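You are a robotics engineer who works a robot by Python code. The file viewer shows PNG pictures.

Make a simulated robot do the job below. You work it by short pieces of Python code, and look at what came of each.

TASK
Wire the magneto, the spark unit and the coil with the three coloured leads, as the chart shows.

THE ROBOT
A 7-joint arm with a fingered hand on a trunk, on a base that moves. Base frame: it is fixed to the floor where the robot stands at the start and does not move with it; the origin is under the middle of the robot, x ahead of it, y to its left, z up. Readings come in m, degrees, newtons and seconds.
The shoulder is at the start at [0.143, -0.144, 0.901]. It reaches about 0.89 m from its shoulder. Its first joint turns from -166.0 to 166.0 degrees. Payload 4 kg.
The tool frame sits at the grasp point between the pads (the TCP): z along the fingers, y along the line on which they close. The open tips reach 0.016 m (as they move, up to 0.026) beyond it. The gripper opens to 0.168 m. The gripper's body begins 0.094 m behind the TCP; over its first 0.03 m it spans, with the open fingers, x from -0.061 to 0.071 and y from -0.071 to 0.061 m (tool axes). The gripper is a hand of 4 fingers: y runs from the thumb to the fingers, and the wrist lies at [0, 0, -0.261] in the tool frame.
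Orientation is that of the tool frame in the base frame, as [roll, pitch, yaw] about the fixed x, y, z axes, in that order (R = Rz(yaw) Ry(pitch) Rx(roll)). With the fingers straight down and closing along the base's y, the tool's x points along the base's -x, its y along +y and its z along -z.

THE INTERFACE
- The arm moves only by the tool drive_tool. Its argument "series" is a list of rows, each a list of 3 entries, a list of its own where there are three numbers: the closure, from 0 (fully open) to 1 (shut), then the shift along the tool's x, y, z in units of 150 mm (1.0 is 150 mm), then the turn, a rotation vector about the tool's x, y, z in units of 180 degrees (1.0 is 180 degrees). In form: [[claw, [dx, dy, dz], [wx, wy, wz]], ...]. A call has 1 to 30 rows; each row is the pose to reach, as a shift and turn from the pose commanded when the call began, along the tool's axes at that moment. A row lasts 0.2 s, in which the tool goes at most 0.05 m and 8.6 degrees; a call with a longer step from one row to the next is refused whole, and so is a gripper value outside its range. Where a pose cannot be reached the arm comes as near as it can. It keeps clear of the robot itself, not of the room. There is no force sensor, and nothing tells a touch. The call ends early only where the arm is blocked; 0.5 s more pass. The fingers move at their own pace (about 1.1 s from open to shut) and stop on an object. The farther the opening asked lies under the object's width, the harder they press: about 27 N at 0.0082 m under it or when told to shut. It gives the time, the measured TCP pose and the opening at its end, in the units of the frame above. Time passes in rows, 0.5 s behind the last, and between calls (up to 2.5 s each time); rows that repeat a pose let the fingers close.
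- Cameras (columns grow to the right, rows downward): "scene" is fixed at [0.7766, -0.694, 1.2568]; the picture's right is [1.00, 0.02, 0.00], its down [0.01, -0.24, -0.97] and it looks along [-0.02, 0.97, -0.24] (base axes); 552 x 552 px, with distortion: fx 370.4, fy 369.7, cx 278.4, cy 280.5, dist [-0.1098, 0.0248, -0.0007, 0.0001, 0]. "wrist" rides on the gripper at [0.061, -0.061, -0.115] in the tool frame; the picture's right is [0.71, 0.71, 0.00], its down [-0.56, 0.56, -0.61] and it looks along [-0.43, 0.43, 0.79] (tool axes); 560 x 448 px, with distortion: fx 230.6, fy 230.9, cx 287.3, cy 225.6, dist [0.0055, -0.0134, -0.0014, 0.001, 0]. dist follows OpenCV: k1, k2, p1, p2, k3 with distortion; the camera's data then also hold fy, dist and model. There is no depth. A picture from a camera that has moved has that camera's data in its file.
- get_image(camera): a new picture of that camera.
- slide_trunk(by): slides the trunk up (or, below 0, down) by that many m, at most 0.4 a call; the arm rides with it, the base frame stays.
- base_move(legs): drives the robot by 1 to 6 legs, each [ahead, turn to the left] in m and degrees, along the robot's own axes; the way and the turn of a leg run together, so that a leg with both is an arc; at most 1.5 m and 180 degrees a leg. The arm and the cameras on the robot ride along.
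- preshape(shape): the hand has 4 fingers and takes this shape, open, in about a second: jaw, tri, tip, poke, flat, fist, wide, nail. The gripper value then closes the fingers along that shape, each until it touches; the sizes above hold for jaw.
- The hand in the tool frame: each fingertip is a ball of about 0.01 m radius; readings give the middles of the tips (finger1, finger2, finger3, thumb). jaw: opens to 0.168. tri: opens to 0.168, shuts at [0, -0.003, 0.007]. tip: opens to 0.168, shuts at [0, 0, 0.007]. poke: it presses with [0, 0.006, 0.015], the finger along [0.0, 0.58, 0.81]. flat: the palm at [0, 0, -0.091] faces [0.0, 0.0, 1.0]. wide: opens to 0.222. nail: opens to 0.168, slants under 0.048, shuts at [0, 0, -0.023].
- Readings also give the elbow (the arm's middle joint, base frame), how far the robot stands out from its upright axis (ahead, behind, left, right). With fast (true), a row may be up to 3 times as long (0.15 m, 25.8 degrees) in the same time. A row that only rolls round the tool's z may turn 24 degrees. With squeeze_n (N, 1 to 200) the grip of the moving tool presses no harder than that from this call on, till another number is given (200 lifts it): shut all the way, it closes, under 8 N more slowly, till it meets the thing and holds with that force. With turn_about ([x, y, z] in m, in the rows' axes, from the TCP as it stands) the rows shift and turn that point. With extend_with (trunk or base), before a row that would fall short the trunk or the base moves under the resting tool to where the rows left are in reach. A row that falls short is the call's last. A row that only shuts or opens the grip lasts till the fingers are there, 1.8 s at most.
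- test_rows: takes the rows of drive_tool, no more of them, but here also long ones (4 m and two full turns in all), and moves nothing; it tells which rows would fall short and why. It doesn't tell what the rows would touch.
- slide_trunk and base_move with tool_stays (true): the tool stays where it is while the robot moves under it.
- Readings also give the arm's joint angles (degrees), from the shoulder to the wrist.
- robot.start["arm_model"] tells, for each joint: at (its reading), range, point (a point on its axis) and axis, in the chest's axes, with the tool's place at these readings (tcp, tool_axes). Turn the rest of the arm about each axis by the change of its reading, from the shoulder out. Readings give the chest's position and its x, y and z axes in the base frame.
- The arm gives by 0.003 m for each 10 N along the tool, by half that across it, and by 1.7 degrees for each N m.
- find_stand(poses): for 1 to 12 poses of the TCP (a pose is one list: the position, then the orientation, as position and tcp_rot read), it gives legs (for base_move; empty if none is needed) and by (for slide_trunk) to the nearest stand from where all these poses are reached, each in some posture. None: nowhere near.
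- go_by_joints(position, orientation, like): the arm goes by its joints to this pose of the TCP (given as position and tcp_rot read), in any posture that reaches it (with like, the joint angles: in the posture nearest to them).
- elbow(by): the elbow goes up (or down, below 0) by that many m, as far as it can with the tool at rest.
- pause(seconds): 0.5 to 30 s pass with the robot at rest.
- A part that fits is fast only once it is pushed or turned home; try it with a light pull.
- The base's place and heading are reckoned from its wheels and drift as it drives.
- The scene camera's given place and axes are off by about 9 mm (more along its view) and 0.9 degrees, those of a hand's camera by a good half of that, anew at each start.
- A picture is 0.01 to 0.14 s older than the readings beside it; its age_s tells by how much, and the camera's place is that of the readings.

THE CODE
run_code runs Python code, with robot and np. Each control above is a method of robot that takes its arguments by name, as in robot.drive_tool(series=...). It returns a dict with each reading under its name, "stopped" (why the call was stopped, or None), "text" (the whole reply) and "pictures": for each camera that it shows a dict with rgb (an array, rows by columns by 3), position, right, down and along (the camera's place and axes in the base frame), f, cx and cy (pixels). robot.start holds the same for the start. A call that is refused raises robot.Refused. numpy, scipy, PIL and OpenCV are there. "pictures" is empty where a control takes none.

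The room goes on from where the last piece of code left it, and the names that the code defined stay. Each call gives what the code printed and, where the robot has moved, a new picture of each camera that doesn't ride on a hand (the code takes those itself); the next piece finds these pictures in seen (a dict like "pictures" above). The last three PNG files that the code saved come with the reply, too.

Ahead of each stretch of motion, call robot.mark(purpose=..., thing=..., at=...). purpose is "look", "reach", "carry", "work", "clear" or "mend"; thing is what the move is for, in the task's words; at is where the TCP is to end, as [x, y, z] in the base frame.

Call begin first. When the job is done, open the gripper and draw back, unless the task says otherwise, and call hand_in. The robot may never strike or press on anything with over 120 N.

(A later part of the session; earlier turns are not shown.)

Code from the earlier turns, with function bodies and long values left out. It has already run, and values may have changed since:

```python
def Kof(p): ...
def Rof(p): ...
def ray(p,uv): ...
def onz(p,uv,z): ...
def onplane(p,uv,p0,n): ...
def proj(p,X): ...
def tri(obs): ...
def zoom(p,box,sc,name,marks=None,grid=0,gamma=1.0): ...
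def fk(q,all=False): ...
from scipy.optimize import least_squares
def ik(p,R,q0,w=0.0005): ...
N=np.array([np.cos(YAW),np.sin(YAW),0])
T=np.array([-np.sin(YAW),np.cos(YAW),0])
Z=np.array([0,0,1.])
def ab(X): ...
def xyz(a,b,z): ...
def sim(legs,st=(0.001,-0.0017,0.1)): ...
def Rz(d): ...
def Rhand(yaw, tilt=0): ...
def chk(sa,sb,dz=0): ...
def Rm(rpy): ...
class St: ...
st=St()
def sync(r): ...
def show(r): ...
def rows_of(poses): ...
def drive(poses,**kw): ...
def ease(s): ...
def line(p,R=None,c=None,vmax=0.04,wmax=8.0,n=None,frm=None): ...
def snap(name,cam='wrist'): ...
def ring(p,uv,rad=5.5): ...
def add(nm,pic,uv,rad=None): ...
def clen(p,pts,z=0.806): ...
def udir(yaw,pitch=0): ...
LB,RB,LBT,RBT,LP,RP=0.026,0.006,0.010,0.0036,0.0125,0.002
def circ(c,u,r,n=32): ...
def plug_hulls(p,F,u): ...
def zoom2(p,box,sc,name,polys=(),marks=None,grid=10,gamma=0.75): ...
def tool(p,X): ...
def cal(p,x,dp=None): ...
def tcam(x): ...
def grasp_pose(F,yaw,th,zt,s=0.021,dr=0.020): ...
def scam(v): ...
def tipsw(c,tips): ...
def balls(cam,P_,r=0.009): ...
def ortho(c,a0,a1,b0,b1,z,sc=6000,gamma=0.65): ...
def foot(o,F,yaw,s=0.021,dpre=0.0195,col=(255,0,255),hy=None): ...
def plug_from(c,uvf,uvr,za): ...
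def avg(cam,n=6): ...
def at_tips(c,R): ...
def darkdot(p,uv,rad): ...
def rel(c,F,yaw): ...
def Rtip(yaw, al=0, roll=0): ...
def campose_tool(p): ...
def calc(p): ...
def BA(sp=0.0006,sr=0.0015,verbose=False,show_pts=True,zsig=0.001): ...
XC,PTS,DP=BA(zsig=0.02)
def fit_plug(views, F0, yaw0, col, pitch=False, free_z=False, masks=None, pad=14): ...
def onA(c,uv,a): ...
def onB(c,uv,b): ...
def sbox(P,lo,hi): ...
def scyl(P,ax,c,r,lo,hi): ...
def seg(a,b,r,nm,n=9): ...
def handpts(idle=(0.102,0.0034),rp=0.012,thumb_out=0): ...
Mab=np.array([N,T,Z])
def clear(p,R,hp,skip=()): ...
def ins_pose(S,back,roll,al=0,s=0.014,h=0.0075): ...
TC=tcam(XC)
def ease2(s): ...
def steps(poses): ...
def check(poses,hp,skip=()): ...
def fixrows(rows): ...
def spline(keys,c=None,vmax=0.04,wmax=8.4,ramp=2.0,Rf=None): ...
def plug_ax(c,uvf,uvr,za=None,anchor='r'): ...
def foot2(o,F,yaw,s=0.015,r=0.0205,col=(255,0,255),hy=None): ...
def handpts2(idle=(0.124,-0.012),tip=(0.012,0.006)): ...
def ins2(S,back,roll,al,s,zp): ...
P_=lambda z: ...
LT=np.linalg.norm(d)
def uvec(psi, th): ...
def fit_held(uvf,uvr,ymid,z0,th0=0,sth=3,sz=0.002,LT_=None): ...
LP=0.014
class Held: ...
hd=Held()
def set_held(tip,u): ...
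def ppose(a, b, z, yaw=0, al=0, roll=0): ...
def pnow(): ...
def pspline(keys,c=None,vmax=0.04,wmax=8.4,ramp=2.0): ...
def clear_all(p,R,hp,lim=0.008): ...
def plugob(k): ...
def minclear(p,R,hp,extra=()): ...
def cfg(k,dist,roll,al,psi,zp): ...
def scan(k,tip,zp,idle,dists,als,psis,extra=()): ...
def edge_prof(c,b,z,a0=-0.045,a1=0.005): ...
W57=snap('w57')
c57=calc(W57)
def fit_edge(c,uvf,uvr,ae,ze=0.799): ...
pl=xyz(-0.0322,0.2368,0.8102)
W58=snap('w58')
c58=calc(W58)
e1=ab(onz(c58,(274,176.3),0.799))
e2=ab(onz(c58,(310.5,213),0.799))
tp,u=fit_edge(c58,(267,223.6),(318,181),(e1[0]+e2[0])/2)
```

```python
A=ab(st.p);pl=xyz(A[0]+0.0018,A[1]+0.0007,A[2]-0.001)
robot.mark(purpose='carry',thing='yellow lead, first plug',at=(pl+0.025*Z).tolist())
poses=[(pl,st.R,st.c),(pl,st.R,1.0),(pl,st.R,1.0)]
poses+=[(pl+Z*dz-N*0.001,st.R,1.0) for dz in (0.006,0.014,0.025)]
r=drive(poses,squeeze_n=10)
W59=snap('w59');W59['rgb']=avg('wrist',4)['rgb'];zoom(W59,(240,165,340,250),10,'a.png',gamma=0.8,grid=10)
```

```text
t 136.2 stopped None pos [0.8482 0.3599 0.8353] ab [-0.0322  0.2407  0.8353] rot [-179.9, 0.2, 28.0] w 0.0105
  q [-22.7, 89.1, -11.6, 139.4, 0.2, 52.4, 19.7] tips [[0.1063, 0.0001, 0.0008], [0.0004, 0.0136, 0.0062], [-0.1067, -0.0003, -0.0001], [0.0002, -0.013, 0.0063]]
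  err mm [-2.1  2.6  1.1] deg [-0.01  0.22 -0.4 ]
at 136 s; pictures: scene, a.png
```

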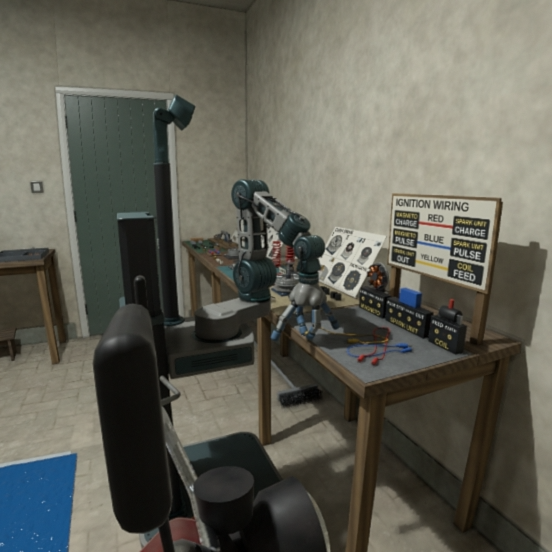

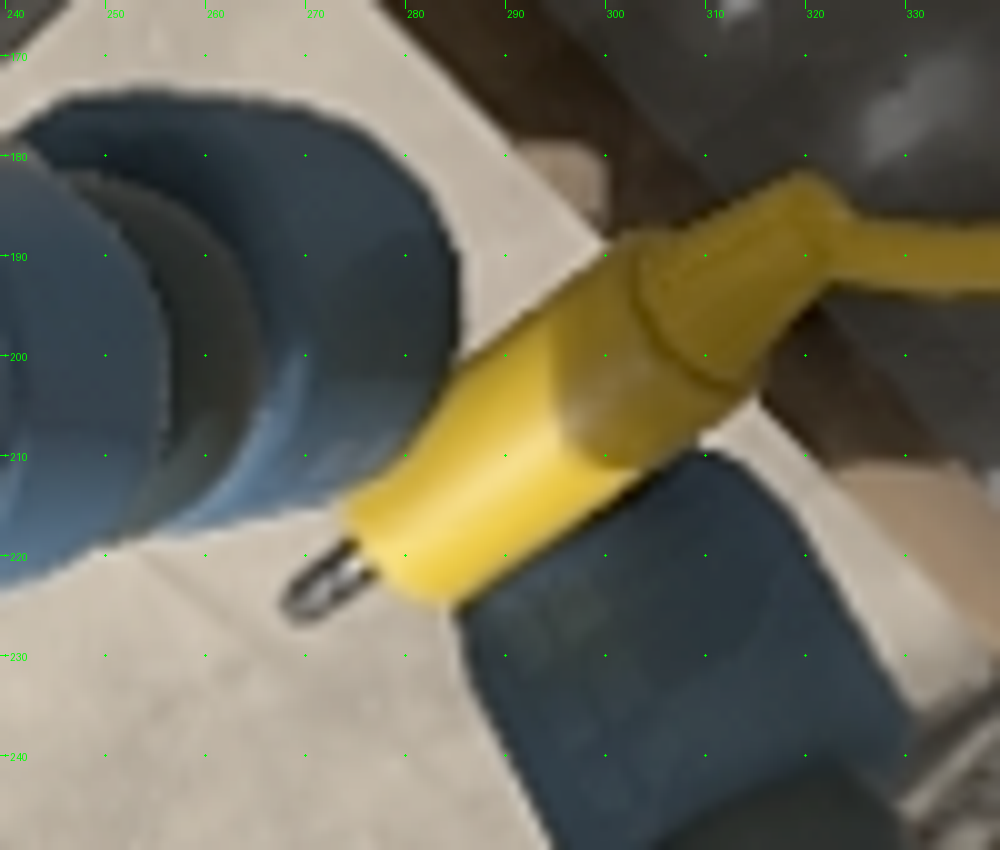

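```python
HT,HU=fit_held((268.2,226),(320.8,187),0.0003,0.007,th0=-12,sth=6);set_held(HT,HU)
zoom2(W59,(240,165,340,250),10,'a.png',polys=plug_hulls(TC,HT-LP*HU,HU))
HPt=handpts2(idle=(0.104,0.002),tip=(0.0135,0.006));HPo=handpts2(tip=(0.018,0.006))
S=ab(PTS['c1']);k0=pnow();print(np.round(k0,4),hd.L)
for ro in (0,-10,-16,-22,-28):
    print(ro,[clear_all(*ppose(S[0]+dep-hd.L,S[1],S[2],0,0,ro),HPt,0.006) for dep in (-0.004,0.007)],'| regrip',clear_all(*ppose(S[0]-0.0215,S[1],S[2],0,0,ro),HPo,0.006))
```

```text
tip [-17.6   2.    9.8] yaw 4.5 pitch -14.4 at pinch [0.  0.6 5.3] s 4.2 res [-0.2 -0.1 -0.1 -0.1  0.5 -0.9 -0.4] sd [0.7 0.5 1.  0.8 1.2]
[  -0.0314    0.2369    0.8289 -171.5091  -14.4046    0.5   ] 0.01822403644706408
0 [{'cyl/idleF': -7.5, 'brk/idleF': -1.9, 'nip/idleF': 3.0}, {'coil/pinch2': -0.4, 'cyl/idleF': -0.5, 'brk/idleF': 5.1, 'nip/idleF': 3.7}] | regrip {'cyl/idleF': -1.3, 'brk/idleF': 4.8, 'nip/idleF': 2.9}
-10 [{'cyl/idleF': -6.2, 'brk/idleF': -2.0}, {'coil/pinch2': -0.4, 'spark/pinch2': 5.7, 'cyl/idleF': 0.3, 'brk/idleF': 5.0}] | regrip {'cyl/idleF': -0.2, 'brk/idleF': 4.5}
-16 [{'cyl/idleF': -0.2, 'brk/idleF': -2.7}, {'coil/pinch2': -0.4, 'spark/pinch2': 5.1, 'cyl/idleF': 5.0, 'brk/idleF': 3.9}] | regrip {'cyl/idleF': 4.6, 'brk/idleF': 3.3}
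-22 [{'cyl/idleF': 5.9, 'brk/idleF': -0.8}, {'coil/pinch2': -0.4, 'spark/pinch2': 4.9, 'brk/idleF': 5.7}] | regrip {'brk/idleF': 5.1}
-28 [{'brk/idleF': 5.0}, {'coil/pinch2': -0.4, 'spark/pinch2': 4.8}] | regrip {}
at 136 s; pictures: a.png
```

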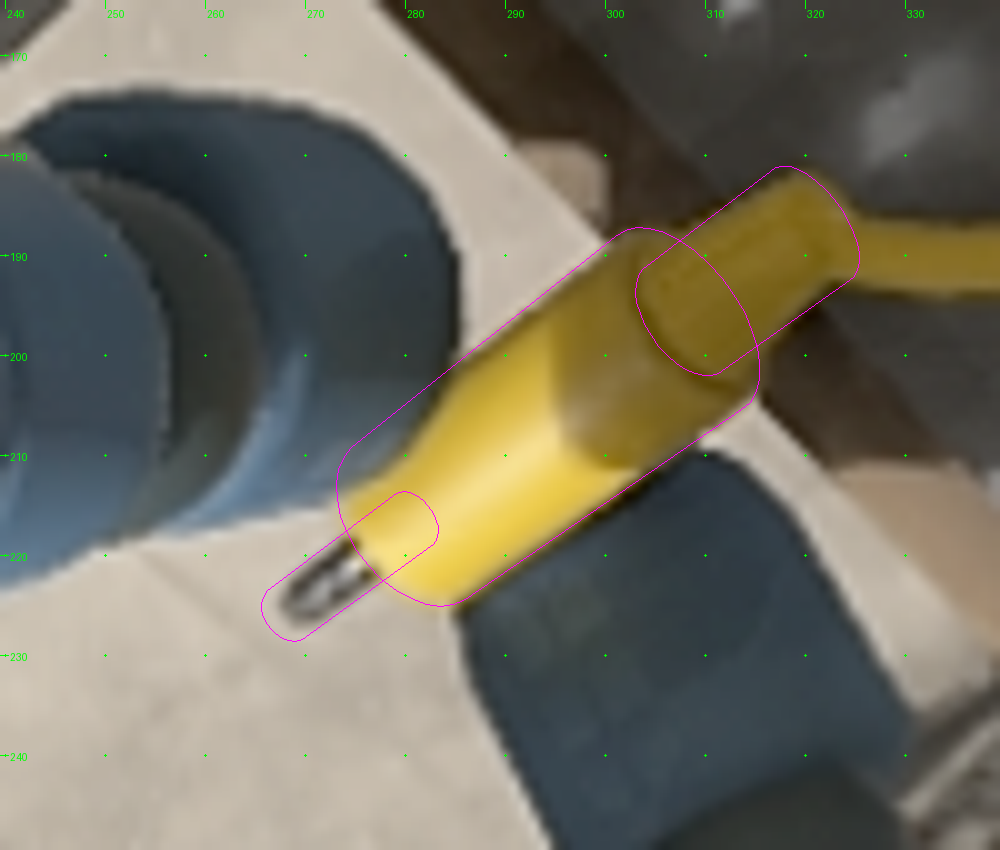

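```python
a_pre=S[0]-hd.L-0.0035
path=pspline([(0,*k0),(0.15,0.0,0.228,0.85,-150,-12,0),(0.45,0.10,0.19,0.872,-80,-5,0),(0.72,0.215,0.135,0.895,-14,0,-6),(0.82,0.27,0.115,0.895,-2,0,-14),(0.9,0.293,0.088,0.878,0,0,-24),(1,a_pre,S[1],S[2],0,0,-29)],vmax=0.028,wmax=8.4,ramp=2.5)
steps(path);print(len(path))
for i,(p,R,c) in enumerate(path):
    o=clear_all(p,R,HPt,0.008)
    if o: print(i,np.round(ab(p+R@hd.m),3),o)
check(path,HPt)
t=robot.test_rows(series=fixrows(rows_of(path[:30])));print(t['text'][:600])
```

```text
max step 0.0251 8.1
28
27 [0.298 0.06  0.845] {'brk/idleF': 6.4}
clearance (np.float64(0.0064), 'brk', 'idleF', 27)
every row is in reach
fingertips at the last pose, as now bent (base frame): [[1.129, 0.285, 0.822], [1.218, 0.342, 0.837], [1.312, 0.38, 0.876], [1.226, 0.32, 0.85]]
at 136 s; pictures: scene
```

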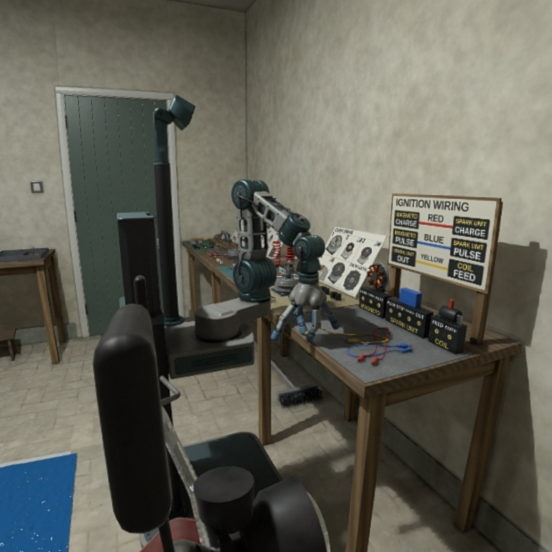

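```python
robot.mark(purpose='carry',thing='yellow lead, first plug to the coil FEED socket',at=path[-1][0].tolist())
r=drive(path,squeeze_n=20)
W60=snap('w60');W60['rgb']=avg('wrist',6)['rgb'];c60=calc(W60)
zoom(W60,(0,0,560,448),2,'a.png',gamma=0.7);zoom(W60,(240,170,340,255),10,'b.png',grid=10,gamma=0.7,marks=proj(c60,PTS['c1']))
print('tip now',ab(c60['t']+c60['Rtc']@hd.tip),'socket',ab(PTS['c1']))
```

```text
t 142.3 stopped None pos [1.2191 0.3339 0.8513] ab [0.2948 0.0638 0.8513] rot [-150.6, 14.1, -152.7] w 0.0104
  q [-14.4, 45.5, 30.5, 90.6, 19.4, 29.4, -134.2] tips [[0.0979, 0.0, 0.0049], [0.0001, 0.0124, 0.0058], [-0.0963, -0.0005, 0.0053], [-0.0002, -0.0126, 0.006]]
  err mm [-2.6  0.8  1.7] deg [-0.28  0.57 -0.31]
tip now [0.3141 0.0615 0.846 ] socket [0.3199 0.0601 0.8448]
at 143 s; pictures: scene, a.png, b.png
```

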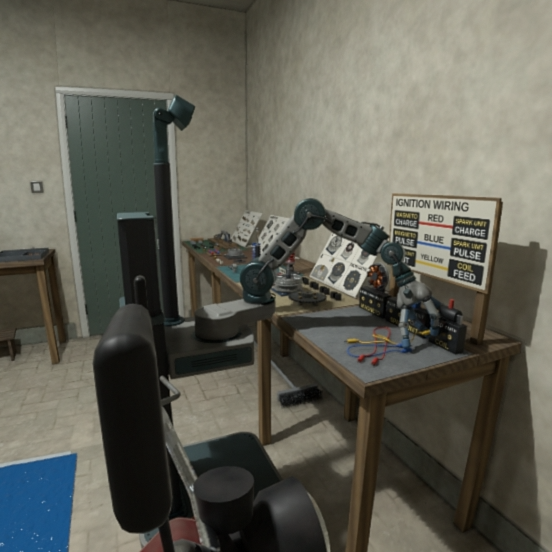

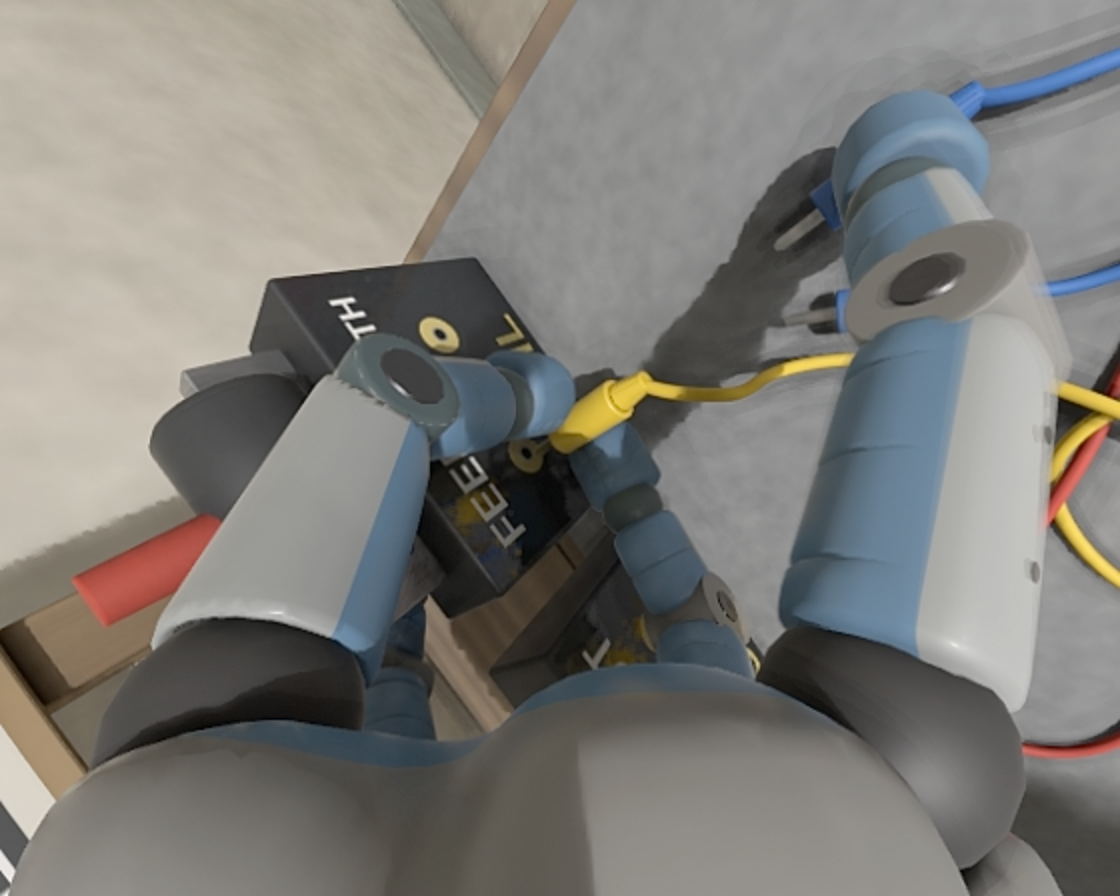

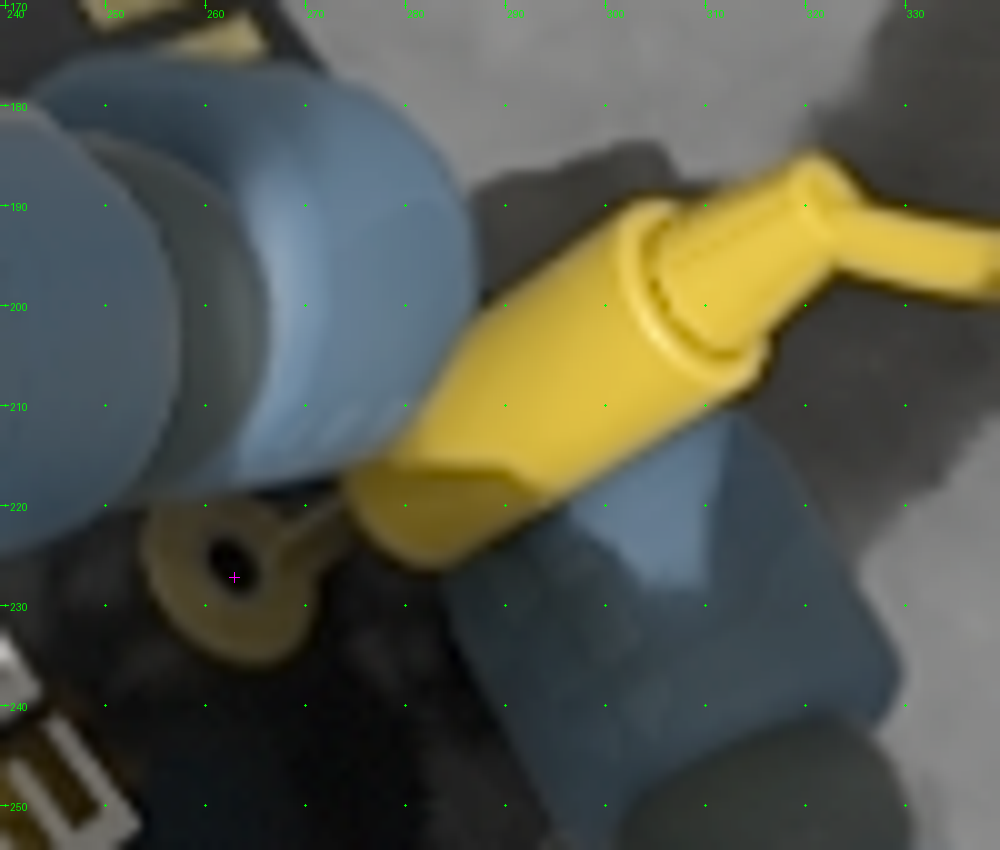

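```python
zoom(W60,(250,210,285,240),28,'a.png',grid=5,gamma=0.45)
u2=ring(W60,(219.8,167),11);print(u2,proj(c60,PTS['c2']))
def hole(c,uv):
    d=ray(c,uv);o=c['position'];t=(0.3199-ab(o)[0])/(d@N);return o+t*d,onz(c,uv,0.8448)
for uv in ((262.8,225.8),u2): print([ab(x) for x in hole(c60,uv)])
HT,HU=fit_held((267.5,226.3),(321.5,190),-0.0001,0.007,th0=-14,sth=6)
print('tip',ab(c60['t']+c60['Rtc']@HT),'dir',np.round(Mab@(c60['Rtc']@HU),3))
zoom2(W60,(240,170,340,255),10,'b.png',polys=plug_hulls(TC,HT-LP*HU,HU))
```

```text
[218.5592 166.3801] [[220.0921 167.9545]]
[array([0.3199, 0.0592, 0.8442]), array([0.3193, 0.0592, 0.8448])]
[array([0.3199, 0.0087, 0.8452]), array([0.3203, 0.0085, 0.8448])]
tip [-17.6   1.4   9. ] yaw 3.2 pitch -16.1 at pinch [0.  0.4 3.9] s 4.3 res [-0.2 -0.3 -0.1 -0.2  0.9 -1.5 -0.3] sd [0.7 0.5 1.  0.8 1.1]
tip [0.3139 0.0614 0.8469] dir [ 0.999 -0.04  -0.028]
at 143 s; pictures: a.png, b.png
```

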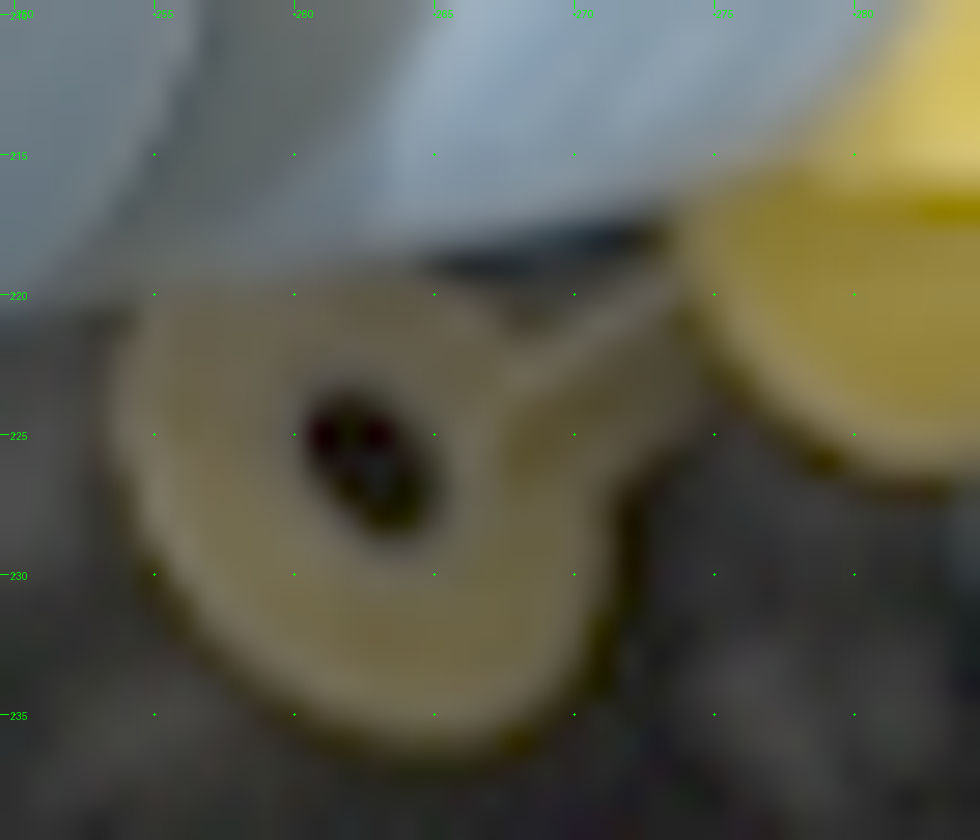

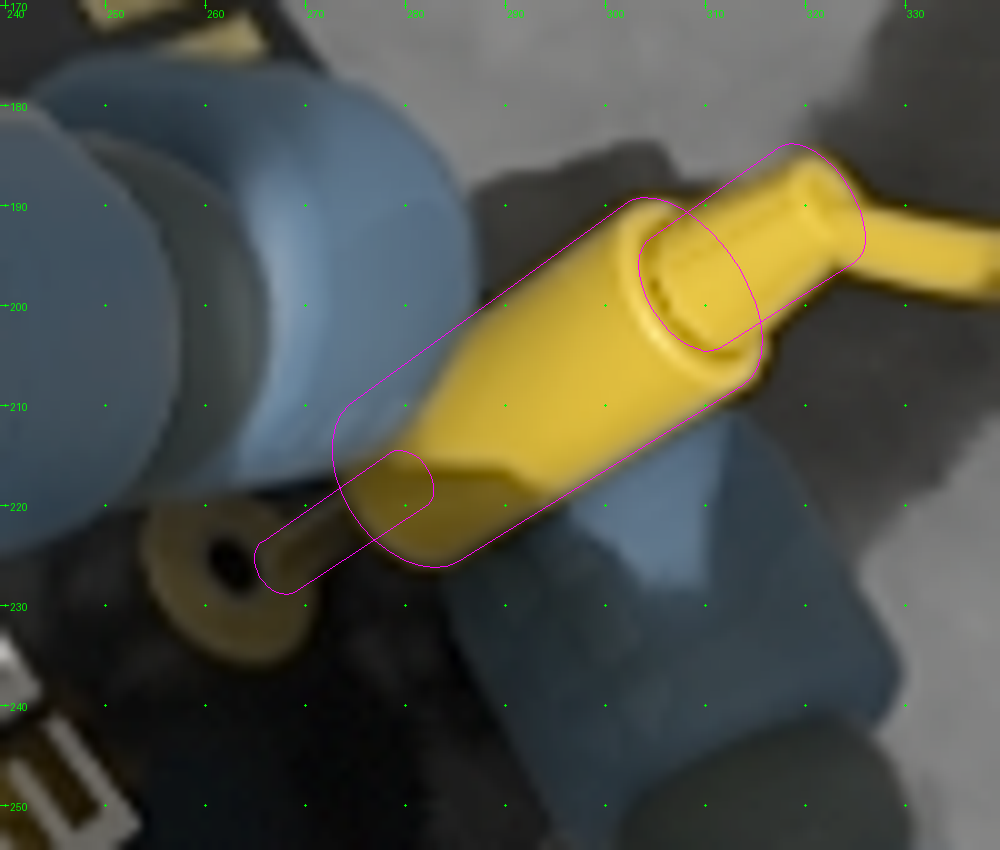

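```python
def nudge(da,db,dz): return st.p+da*N+db*T+dz*Z
robot.mark(purpose='work',thing='yellow lead, first plug into the coil FEED socket',at=nudge(0.013,-0.0022,-0.0022).tolist())
r=drive(line(nudge(0.0052,-0.0022,-0.0022),n=2))
W61=snap('w61');W61['rgb']=avg('wrist',8)['rgb'];c61=calc(W61)
zoom(W61,(250,210,285,240),28,'a.png',grid=5,gamma=0.45);zoom(W61,(240,170,340,255),10,'b.png',grid=10,gamma=0.7)
print('tip',ab(c61['t']+c61['Rtc']@HT))
```

```text
t 143.6 stopped None pos [1.225  0.3345 0.8498] ab [0.3004 0.0619 0.8498] rot [-150.6, 13.7, -153.1] w 0.011
  q [-13.8, 44.5, 31.7, 89.0, 20.0, 30.1, -134.3] tips [[0.1009, 0.0002, 0.0031], [0.0001, 0.0124, 0.0058], [-0.0972, 0.0001, 0.0061], [-0.0003, -0.0109, 0.0045]]
  err mm [-2.3  1.2  2.4] deg [-0.46  0.93 -0.71]
tip [0.3197 0.0594 0.8451]
at 144 s; pictures: scene, a.png, b.png
```

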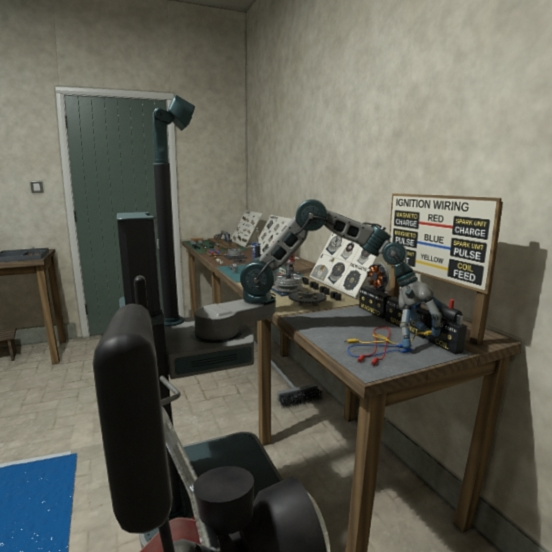

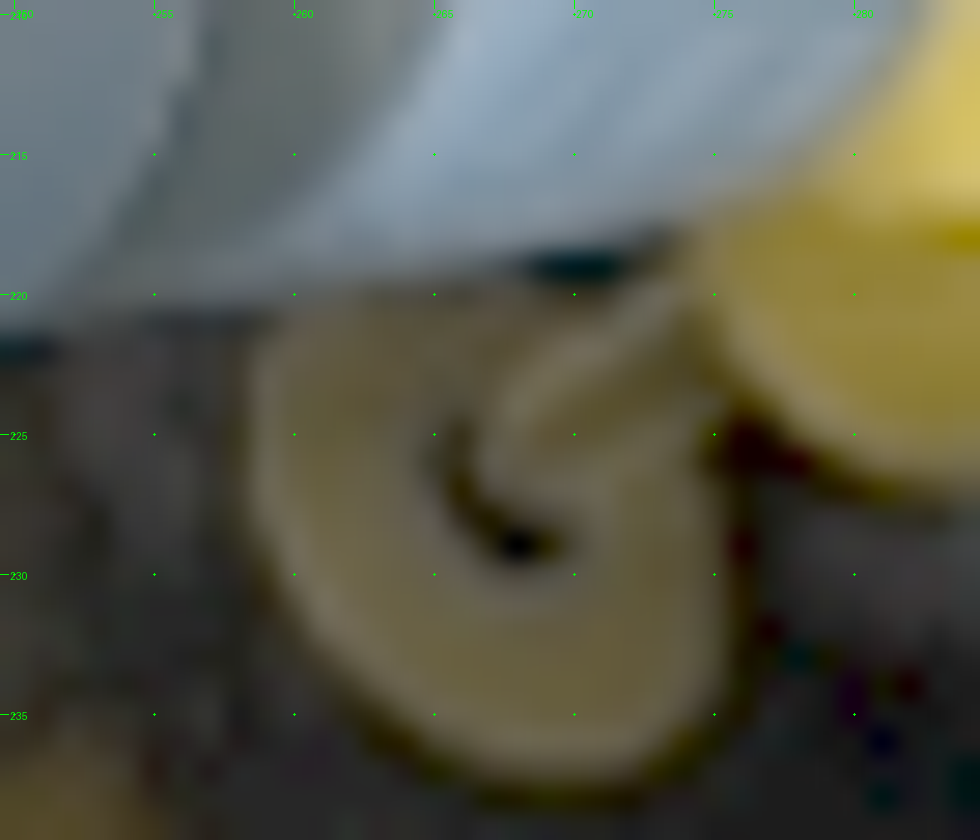

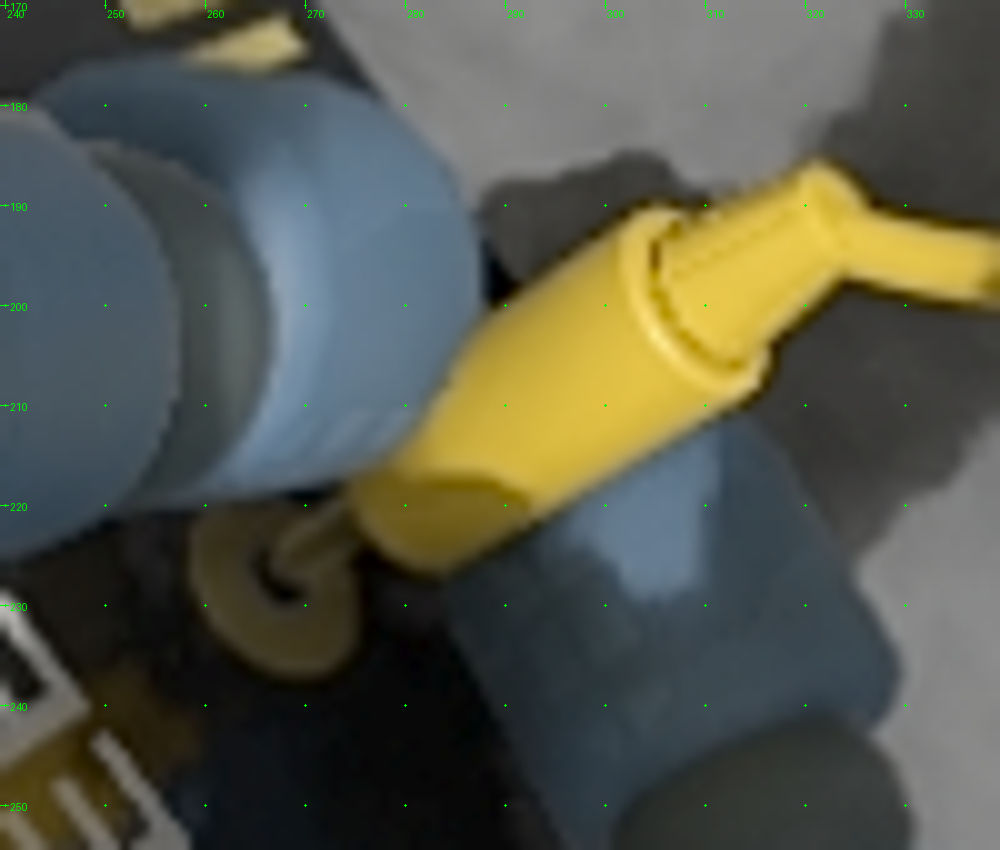

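```python
r=drive(line(nudge(0.0075,0,-0.0005),n=3))
W62=snap('w62');W62['rgb']=avg('wrist',8)['rgb'];c62=calc(W62)
zoom(W62,(240,170,340,255),10,'b.png',grid=10,gamma=0.6)
print('tip',ab(c62['t']+c62['Rtc']@HT))
```

```text
t 144.5 stopped None pos [1.2295 0.3351 0.8477] ab [0.3048 0.0606 0.8477] rot [-150.6, 13.8, -153.2] w 0.0109
  q [-13.4, 43.5, 32.6, 87.6, 20.6, 30.8, -134.1] tips [[0.102, -0.0001, 0.0021], [0.0001, 0.0124, 0.0058], [-0.0972, 0.0001, 0.0061], [-0.0003, -0.0109, 0.0045]]
  err mm [-4.7 -1.3  0.8] deg [-0.41  0.84 -0.81]
tip [0.3241 0.0587 0.8444]
at 145 s; pictures: scene, b.png
```

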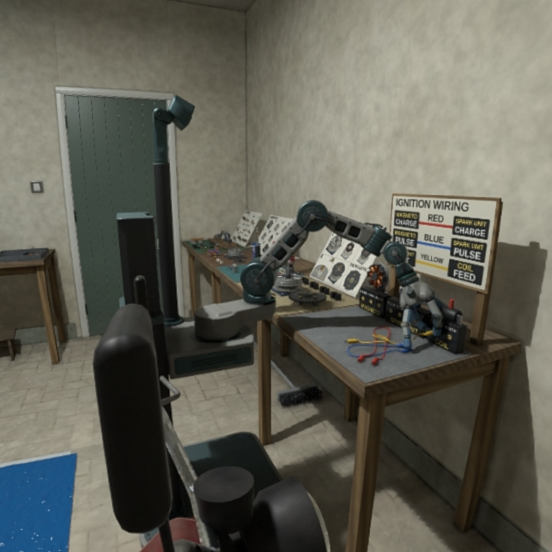

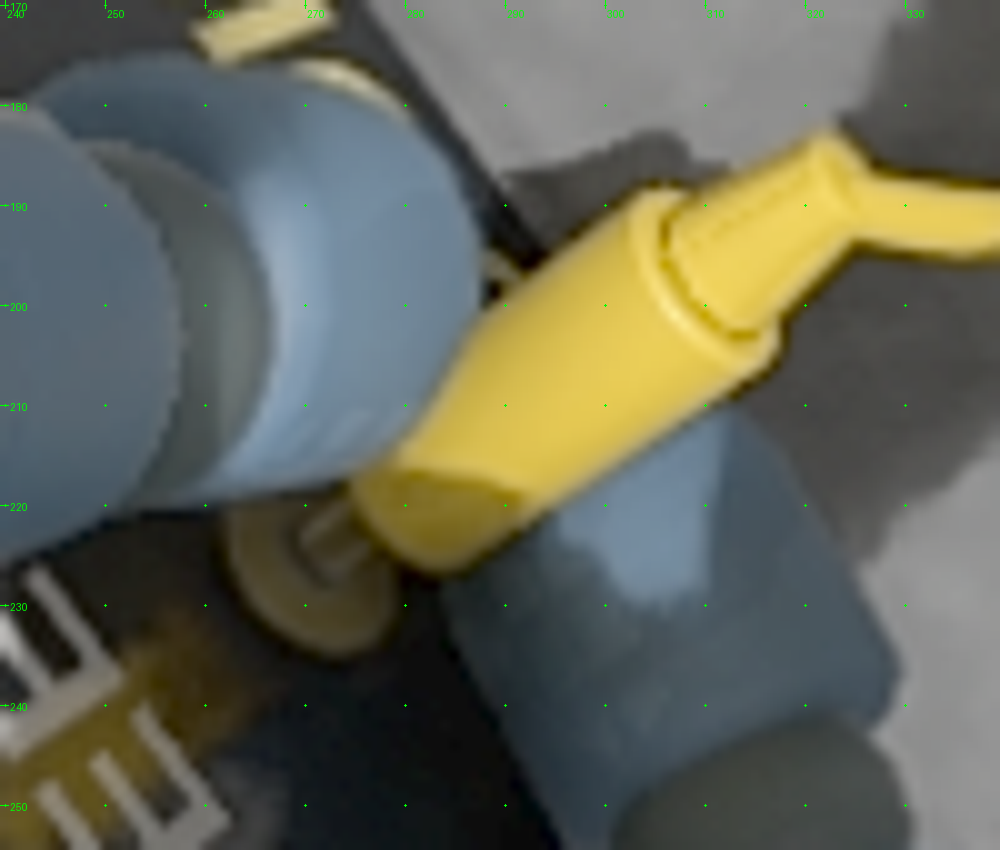

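```python
r=drive(line(nudge(0.0045,0.0003,0.0),n=2))
W63=snap('w63');W63['rgb']=avg('wrist',8)['rgb'];c63=calc(W63)
zoom(W63,(240,170,340,255),10,'b.png',grid=10,gamma=0.6)
print('tip',ab(c63['t']+c63['Rtc']@HT))
```

```text
t 145.2 stopped None pos [1.2327 0.3356 0.849 ] ab [0.3079 0.0597 0.849 ] rot [-150.7, 13.9, -153.3] w 0.011
  q [-13.2, 43.1, 33.1, 86.9, 20.6, 31.0, -134.0] tips [[0.1004, 0.0006, 0.0032], [-0.0004, 0.0128, 0.0049], [-0.0972, 0.0001, 0.0061], [-0.0003, -0.0109, 0.0045]]
  err mm [-5.4 -2.9  2.1] deg [-0.28  0.79 -0.89]
tip [0.327  0.0583 0.8446]
at 145 s; pictures: scene, b.png
```

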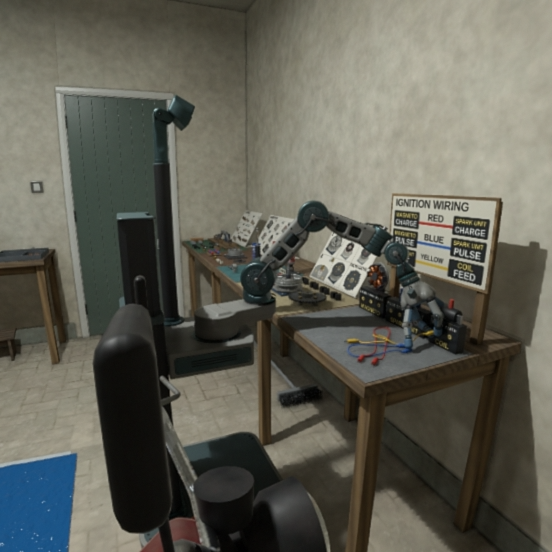

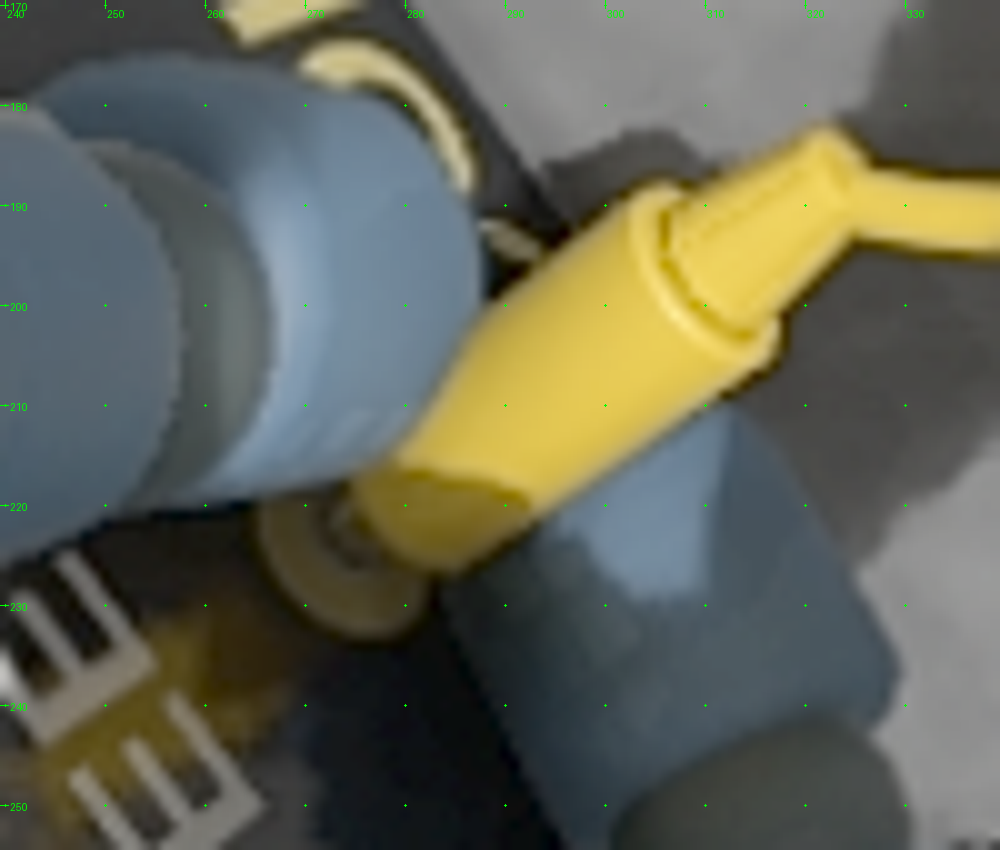

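```python
p1=nudge(-0.003,0,0)
poses=[(p1,st.R,1.0),(p1,st.R,0.885)]
poses+=line(nudge(-0.0155,0.0002,0.0)-0.0012*st.R[:,2],n=2,frm=poses[-1])
r=drive(poses,squeeze_n=25)
W64=snap('w64');W64['rgb']=avg('wrist',8)['rgb'];c64=calc(W64)
zoom(W64,(235,175,335,260),10,'b.png',grid=10,gamma=0.6)
tw=W64['tcp']+W64['tips']@W64['Rt'].T;print('pinch middle',ab((tw[1]+tw[3])/2),'rear idle',ab(tw[0]))
```

```text
t 147.0 stopped None pos [1.2222 0.3323 0.8493] ab [0.297  0.0611 0.8493] rot [-150.6, 14.2, -152.5] w 0.0177
  q [-13.9, 45.2, 30.7, 90.7, 18.9, 29.0, -134.3] tips [[0.1002, -0.0003, 0.0033], [0.0005, 0.0167, 0.0057], [-0.0972, 0.0001, 0.0061], [-0.0002, -0.0149, 0.005]]
  err mm [-1.2 -0.4  1.4] deg [-0.23  0.48 -0.11]
pinch middle [0.2982 0.0593 0.8443] rear idle [0.2007 0.054  0.8221]
at 147 s; pictures: scene, b.png
```

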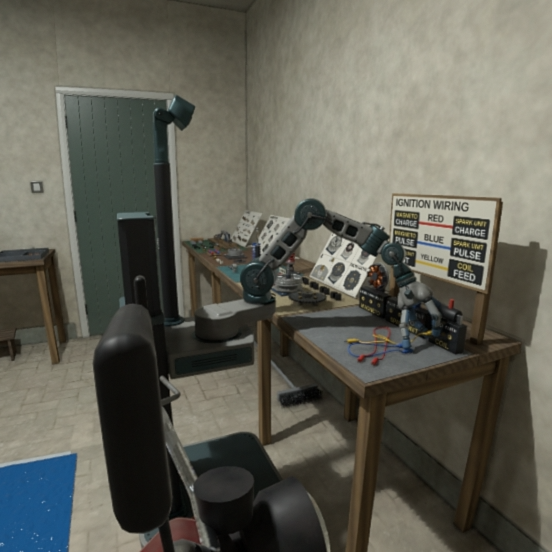

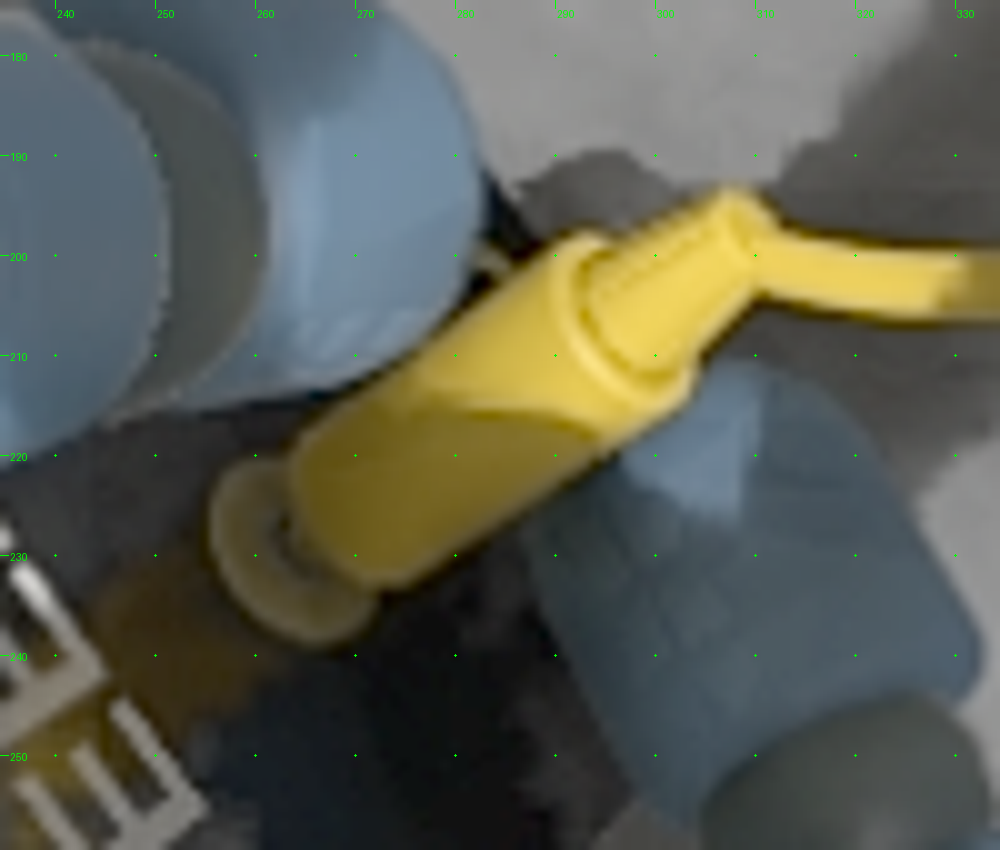

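```python
Wt=snap('tmp');print(Wt['tips'].tolist())
poses=[(st.p.copy(),st.R,1.0),(st.p.copy(),st.R,1.0)]
poses+=line(nudge(0.012,0,0),n=4,frm=poses[-1])
r=drive(poses,squeeze_n=25)
W65=snap('w65');W65['rgb']=avg('wrist',8)['rgb'];c65=calc(W65)
zoom(W65,(235,175,335,260),10,'b.png',grid=10,gamma=0.6)
tw=W65['tcp']+W65['tips']@W65['Rt'].T;print('pinch middle',ab((tw[1]+tw[3])/2),'rear idle',ab(tw[0]))
```

```text
[[0.1002, -0.0003, 0.0033], [0.0005, 0.0167, 0.0057], [-0.0972, 0.0001, 0.0061], [-0.0002, -0.0149, 0.005]]
t 148.9 stopped None pos [1.2252 0.33   0.8413] ab [0.2987 0.0577 0.8413] rot [-151.2, 13.4, -153.4] w 0.0078
  q [-13.1, 44.0, 32.5, 89.0, 19.8, 30.0, -134.1] tips [[0.1122, 0.0003, -0.0037], [-0.0002, 0.0061, 0.0027], [-0.1027, -0.0005, 0.0032], [-0.0004, -0.0063, 0.0018]]
  err mm [-9.2 -7.6 -6.6] deg [-0.08  1.46 -0.87]
pinch middle [0.2995 0.0566 0.8395] rear idle [0.1889 0.0556 0.8183]
at 149 s; pictures: scene, b.png
```

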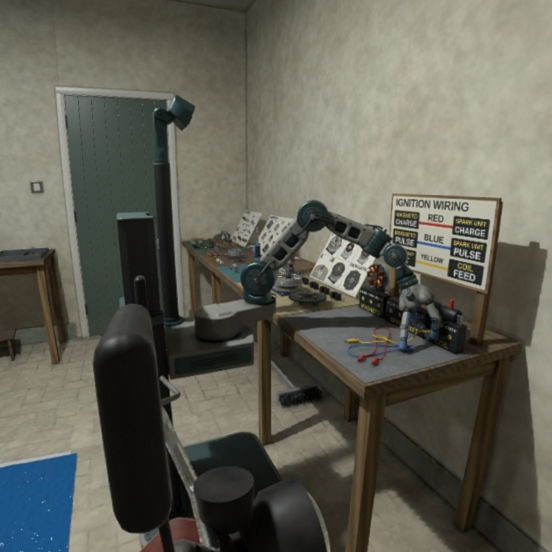

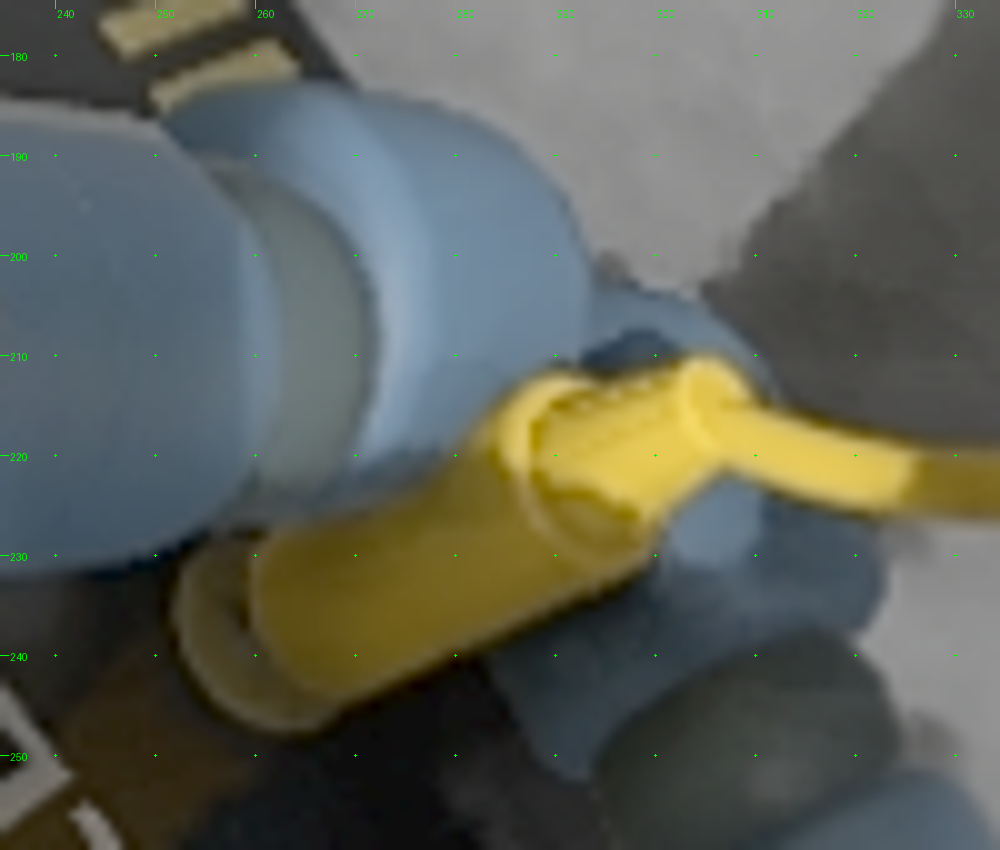

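```python
p1=nudge(-0.012,0,0);p2=p1-0.003*st.R[:,2]
robot.mark(purpose='mend',thing='yellow lead, first plug in the coil FEED socket',at=p2.tolist())
poses=[(nudge(-0.010,-0.001,-0.003),st.R,0.86),(p1-0.002*Z,st.R,0.86),(p1,st.R,0.86),(p2,st.R,0.86),(p2,st.R,0.86)]
r=drive(poses,squeeze_n=14)
W66=snap('w66');W66['rgb']=avg('wrist',8)['rgb'];c66=calc(W66)
zoom(W66,(235,175,335,260),10,'b.png',grid=10,gamma=0.6);zoom(W66,(0,0,560,448),2,'a.png',gamma=0.7)
tw=W66['tcp']+W66['tips']@W66['Rt'].T;print('pinch middle',ab((tw[1]+tw[3])/2),'rear idle',ab(tw[0]))
```

```text
t 150.4 stopped None pos [1.2192 0.3326 0.8484] ab [0.2943 0.0626 0.8484] rot [-150.7, 14.8, -152.5] w 0.0229
  q [-13.9, 45.5, 30.0, 91.9, 18.3, 28.3, -133.8] tips [[0.1239, -0.0001, -0.0131], [-0.0005, 0.0221, 0.0069], [-0.1233, -0.0003, -0.0135], [-0.0001, -0.0219, 0.0076]]
  err mm [-3.  -1.1 -2. ] deg [ 0.13 -0.01 -0.09]
pinch middle [0.2964 0.0592 0.8423] rear idle [0.1715 0.0623 0.8278]
at 150 s; pictures: scene, b.png, a.png
```

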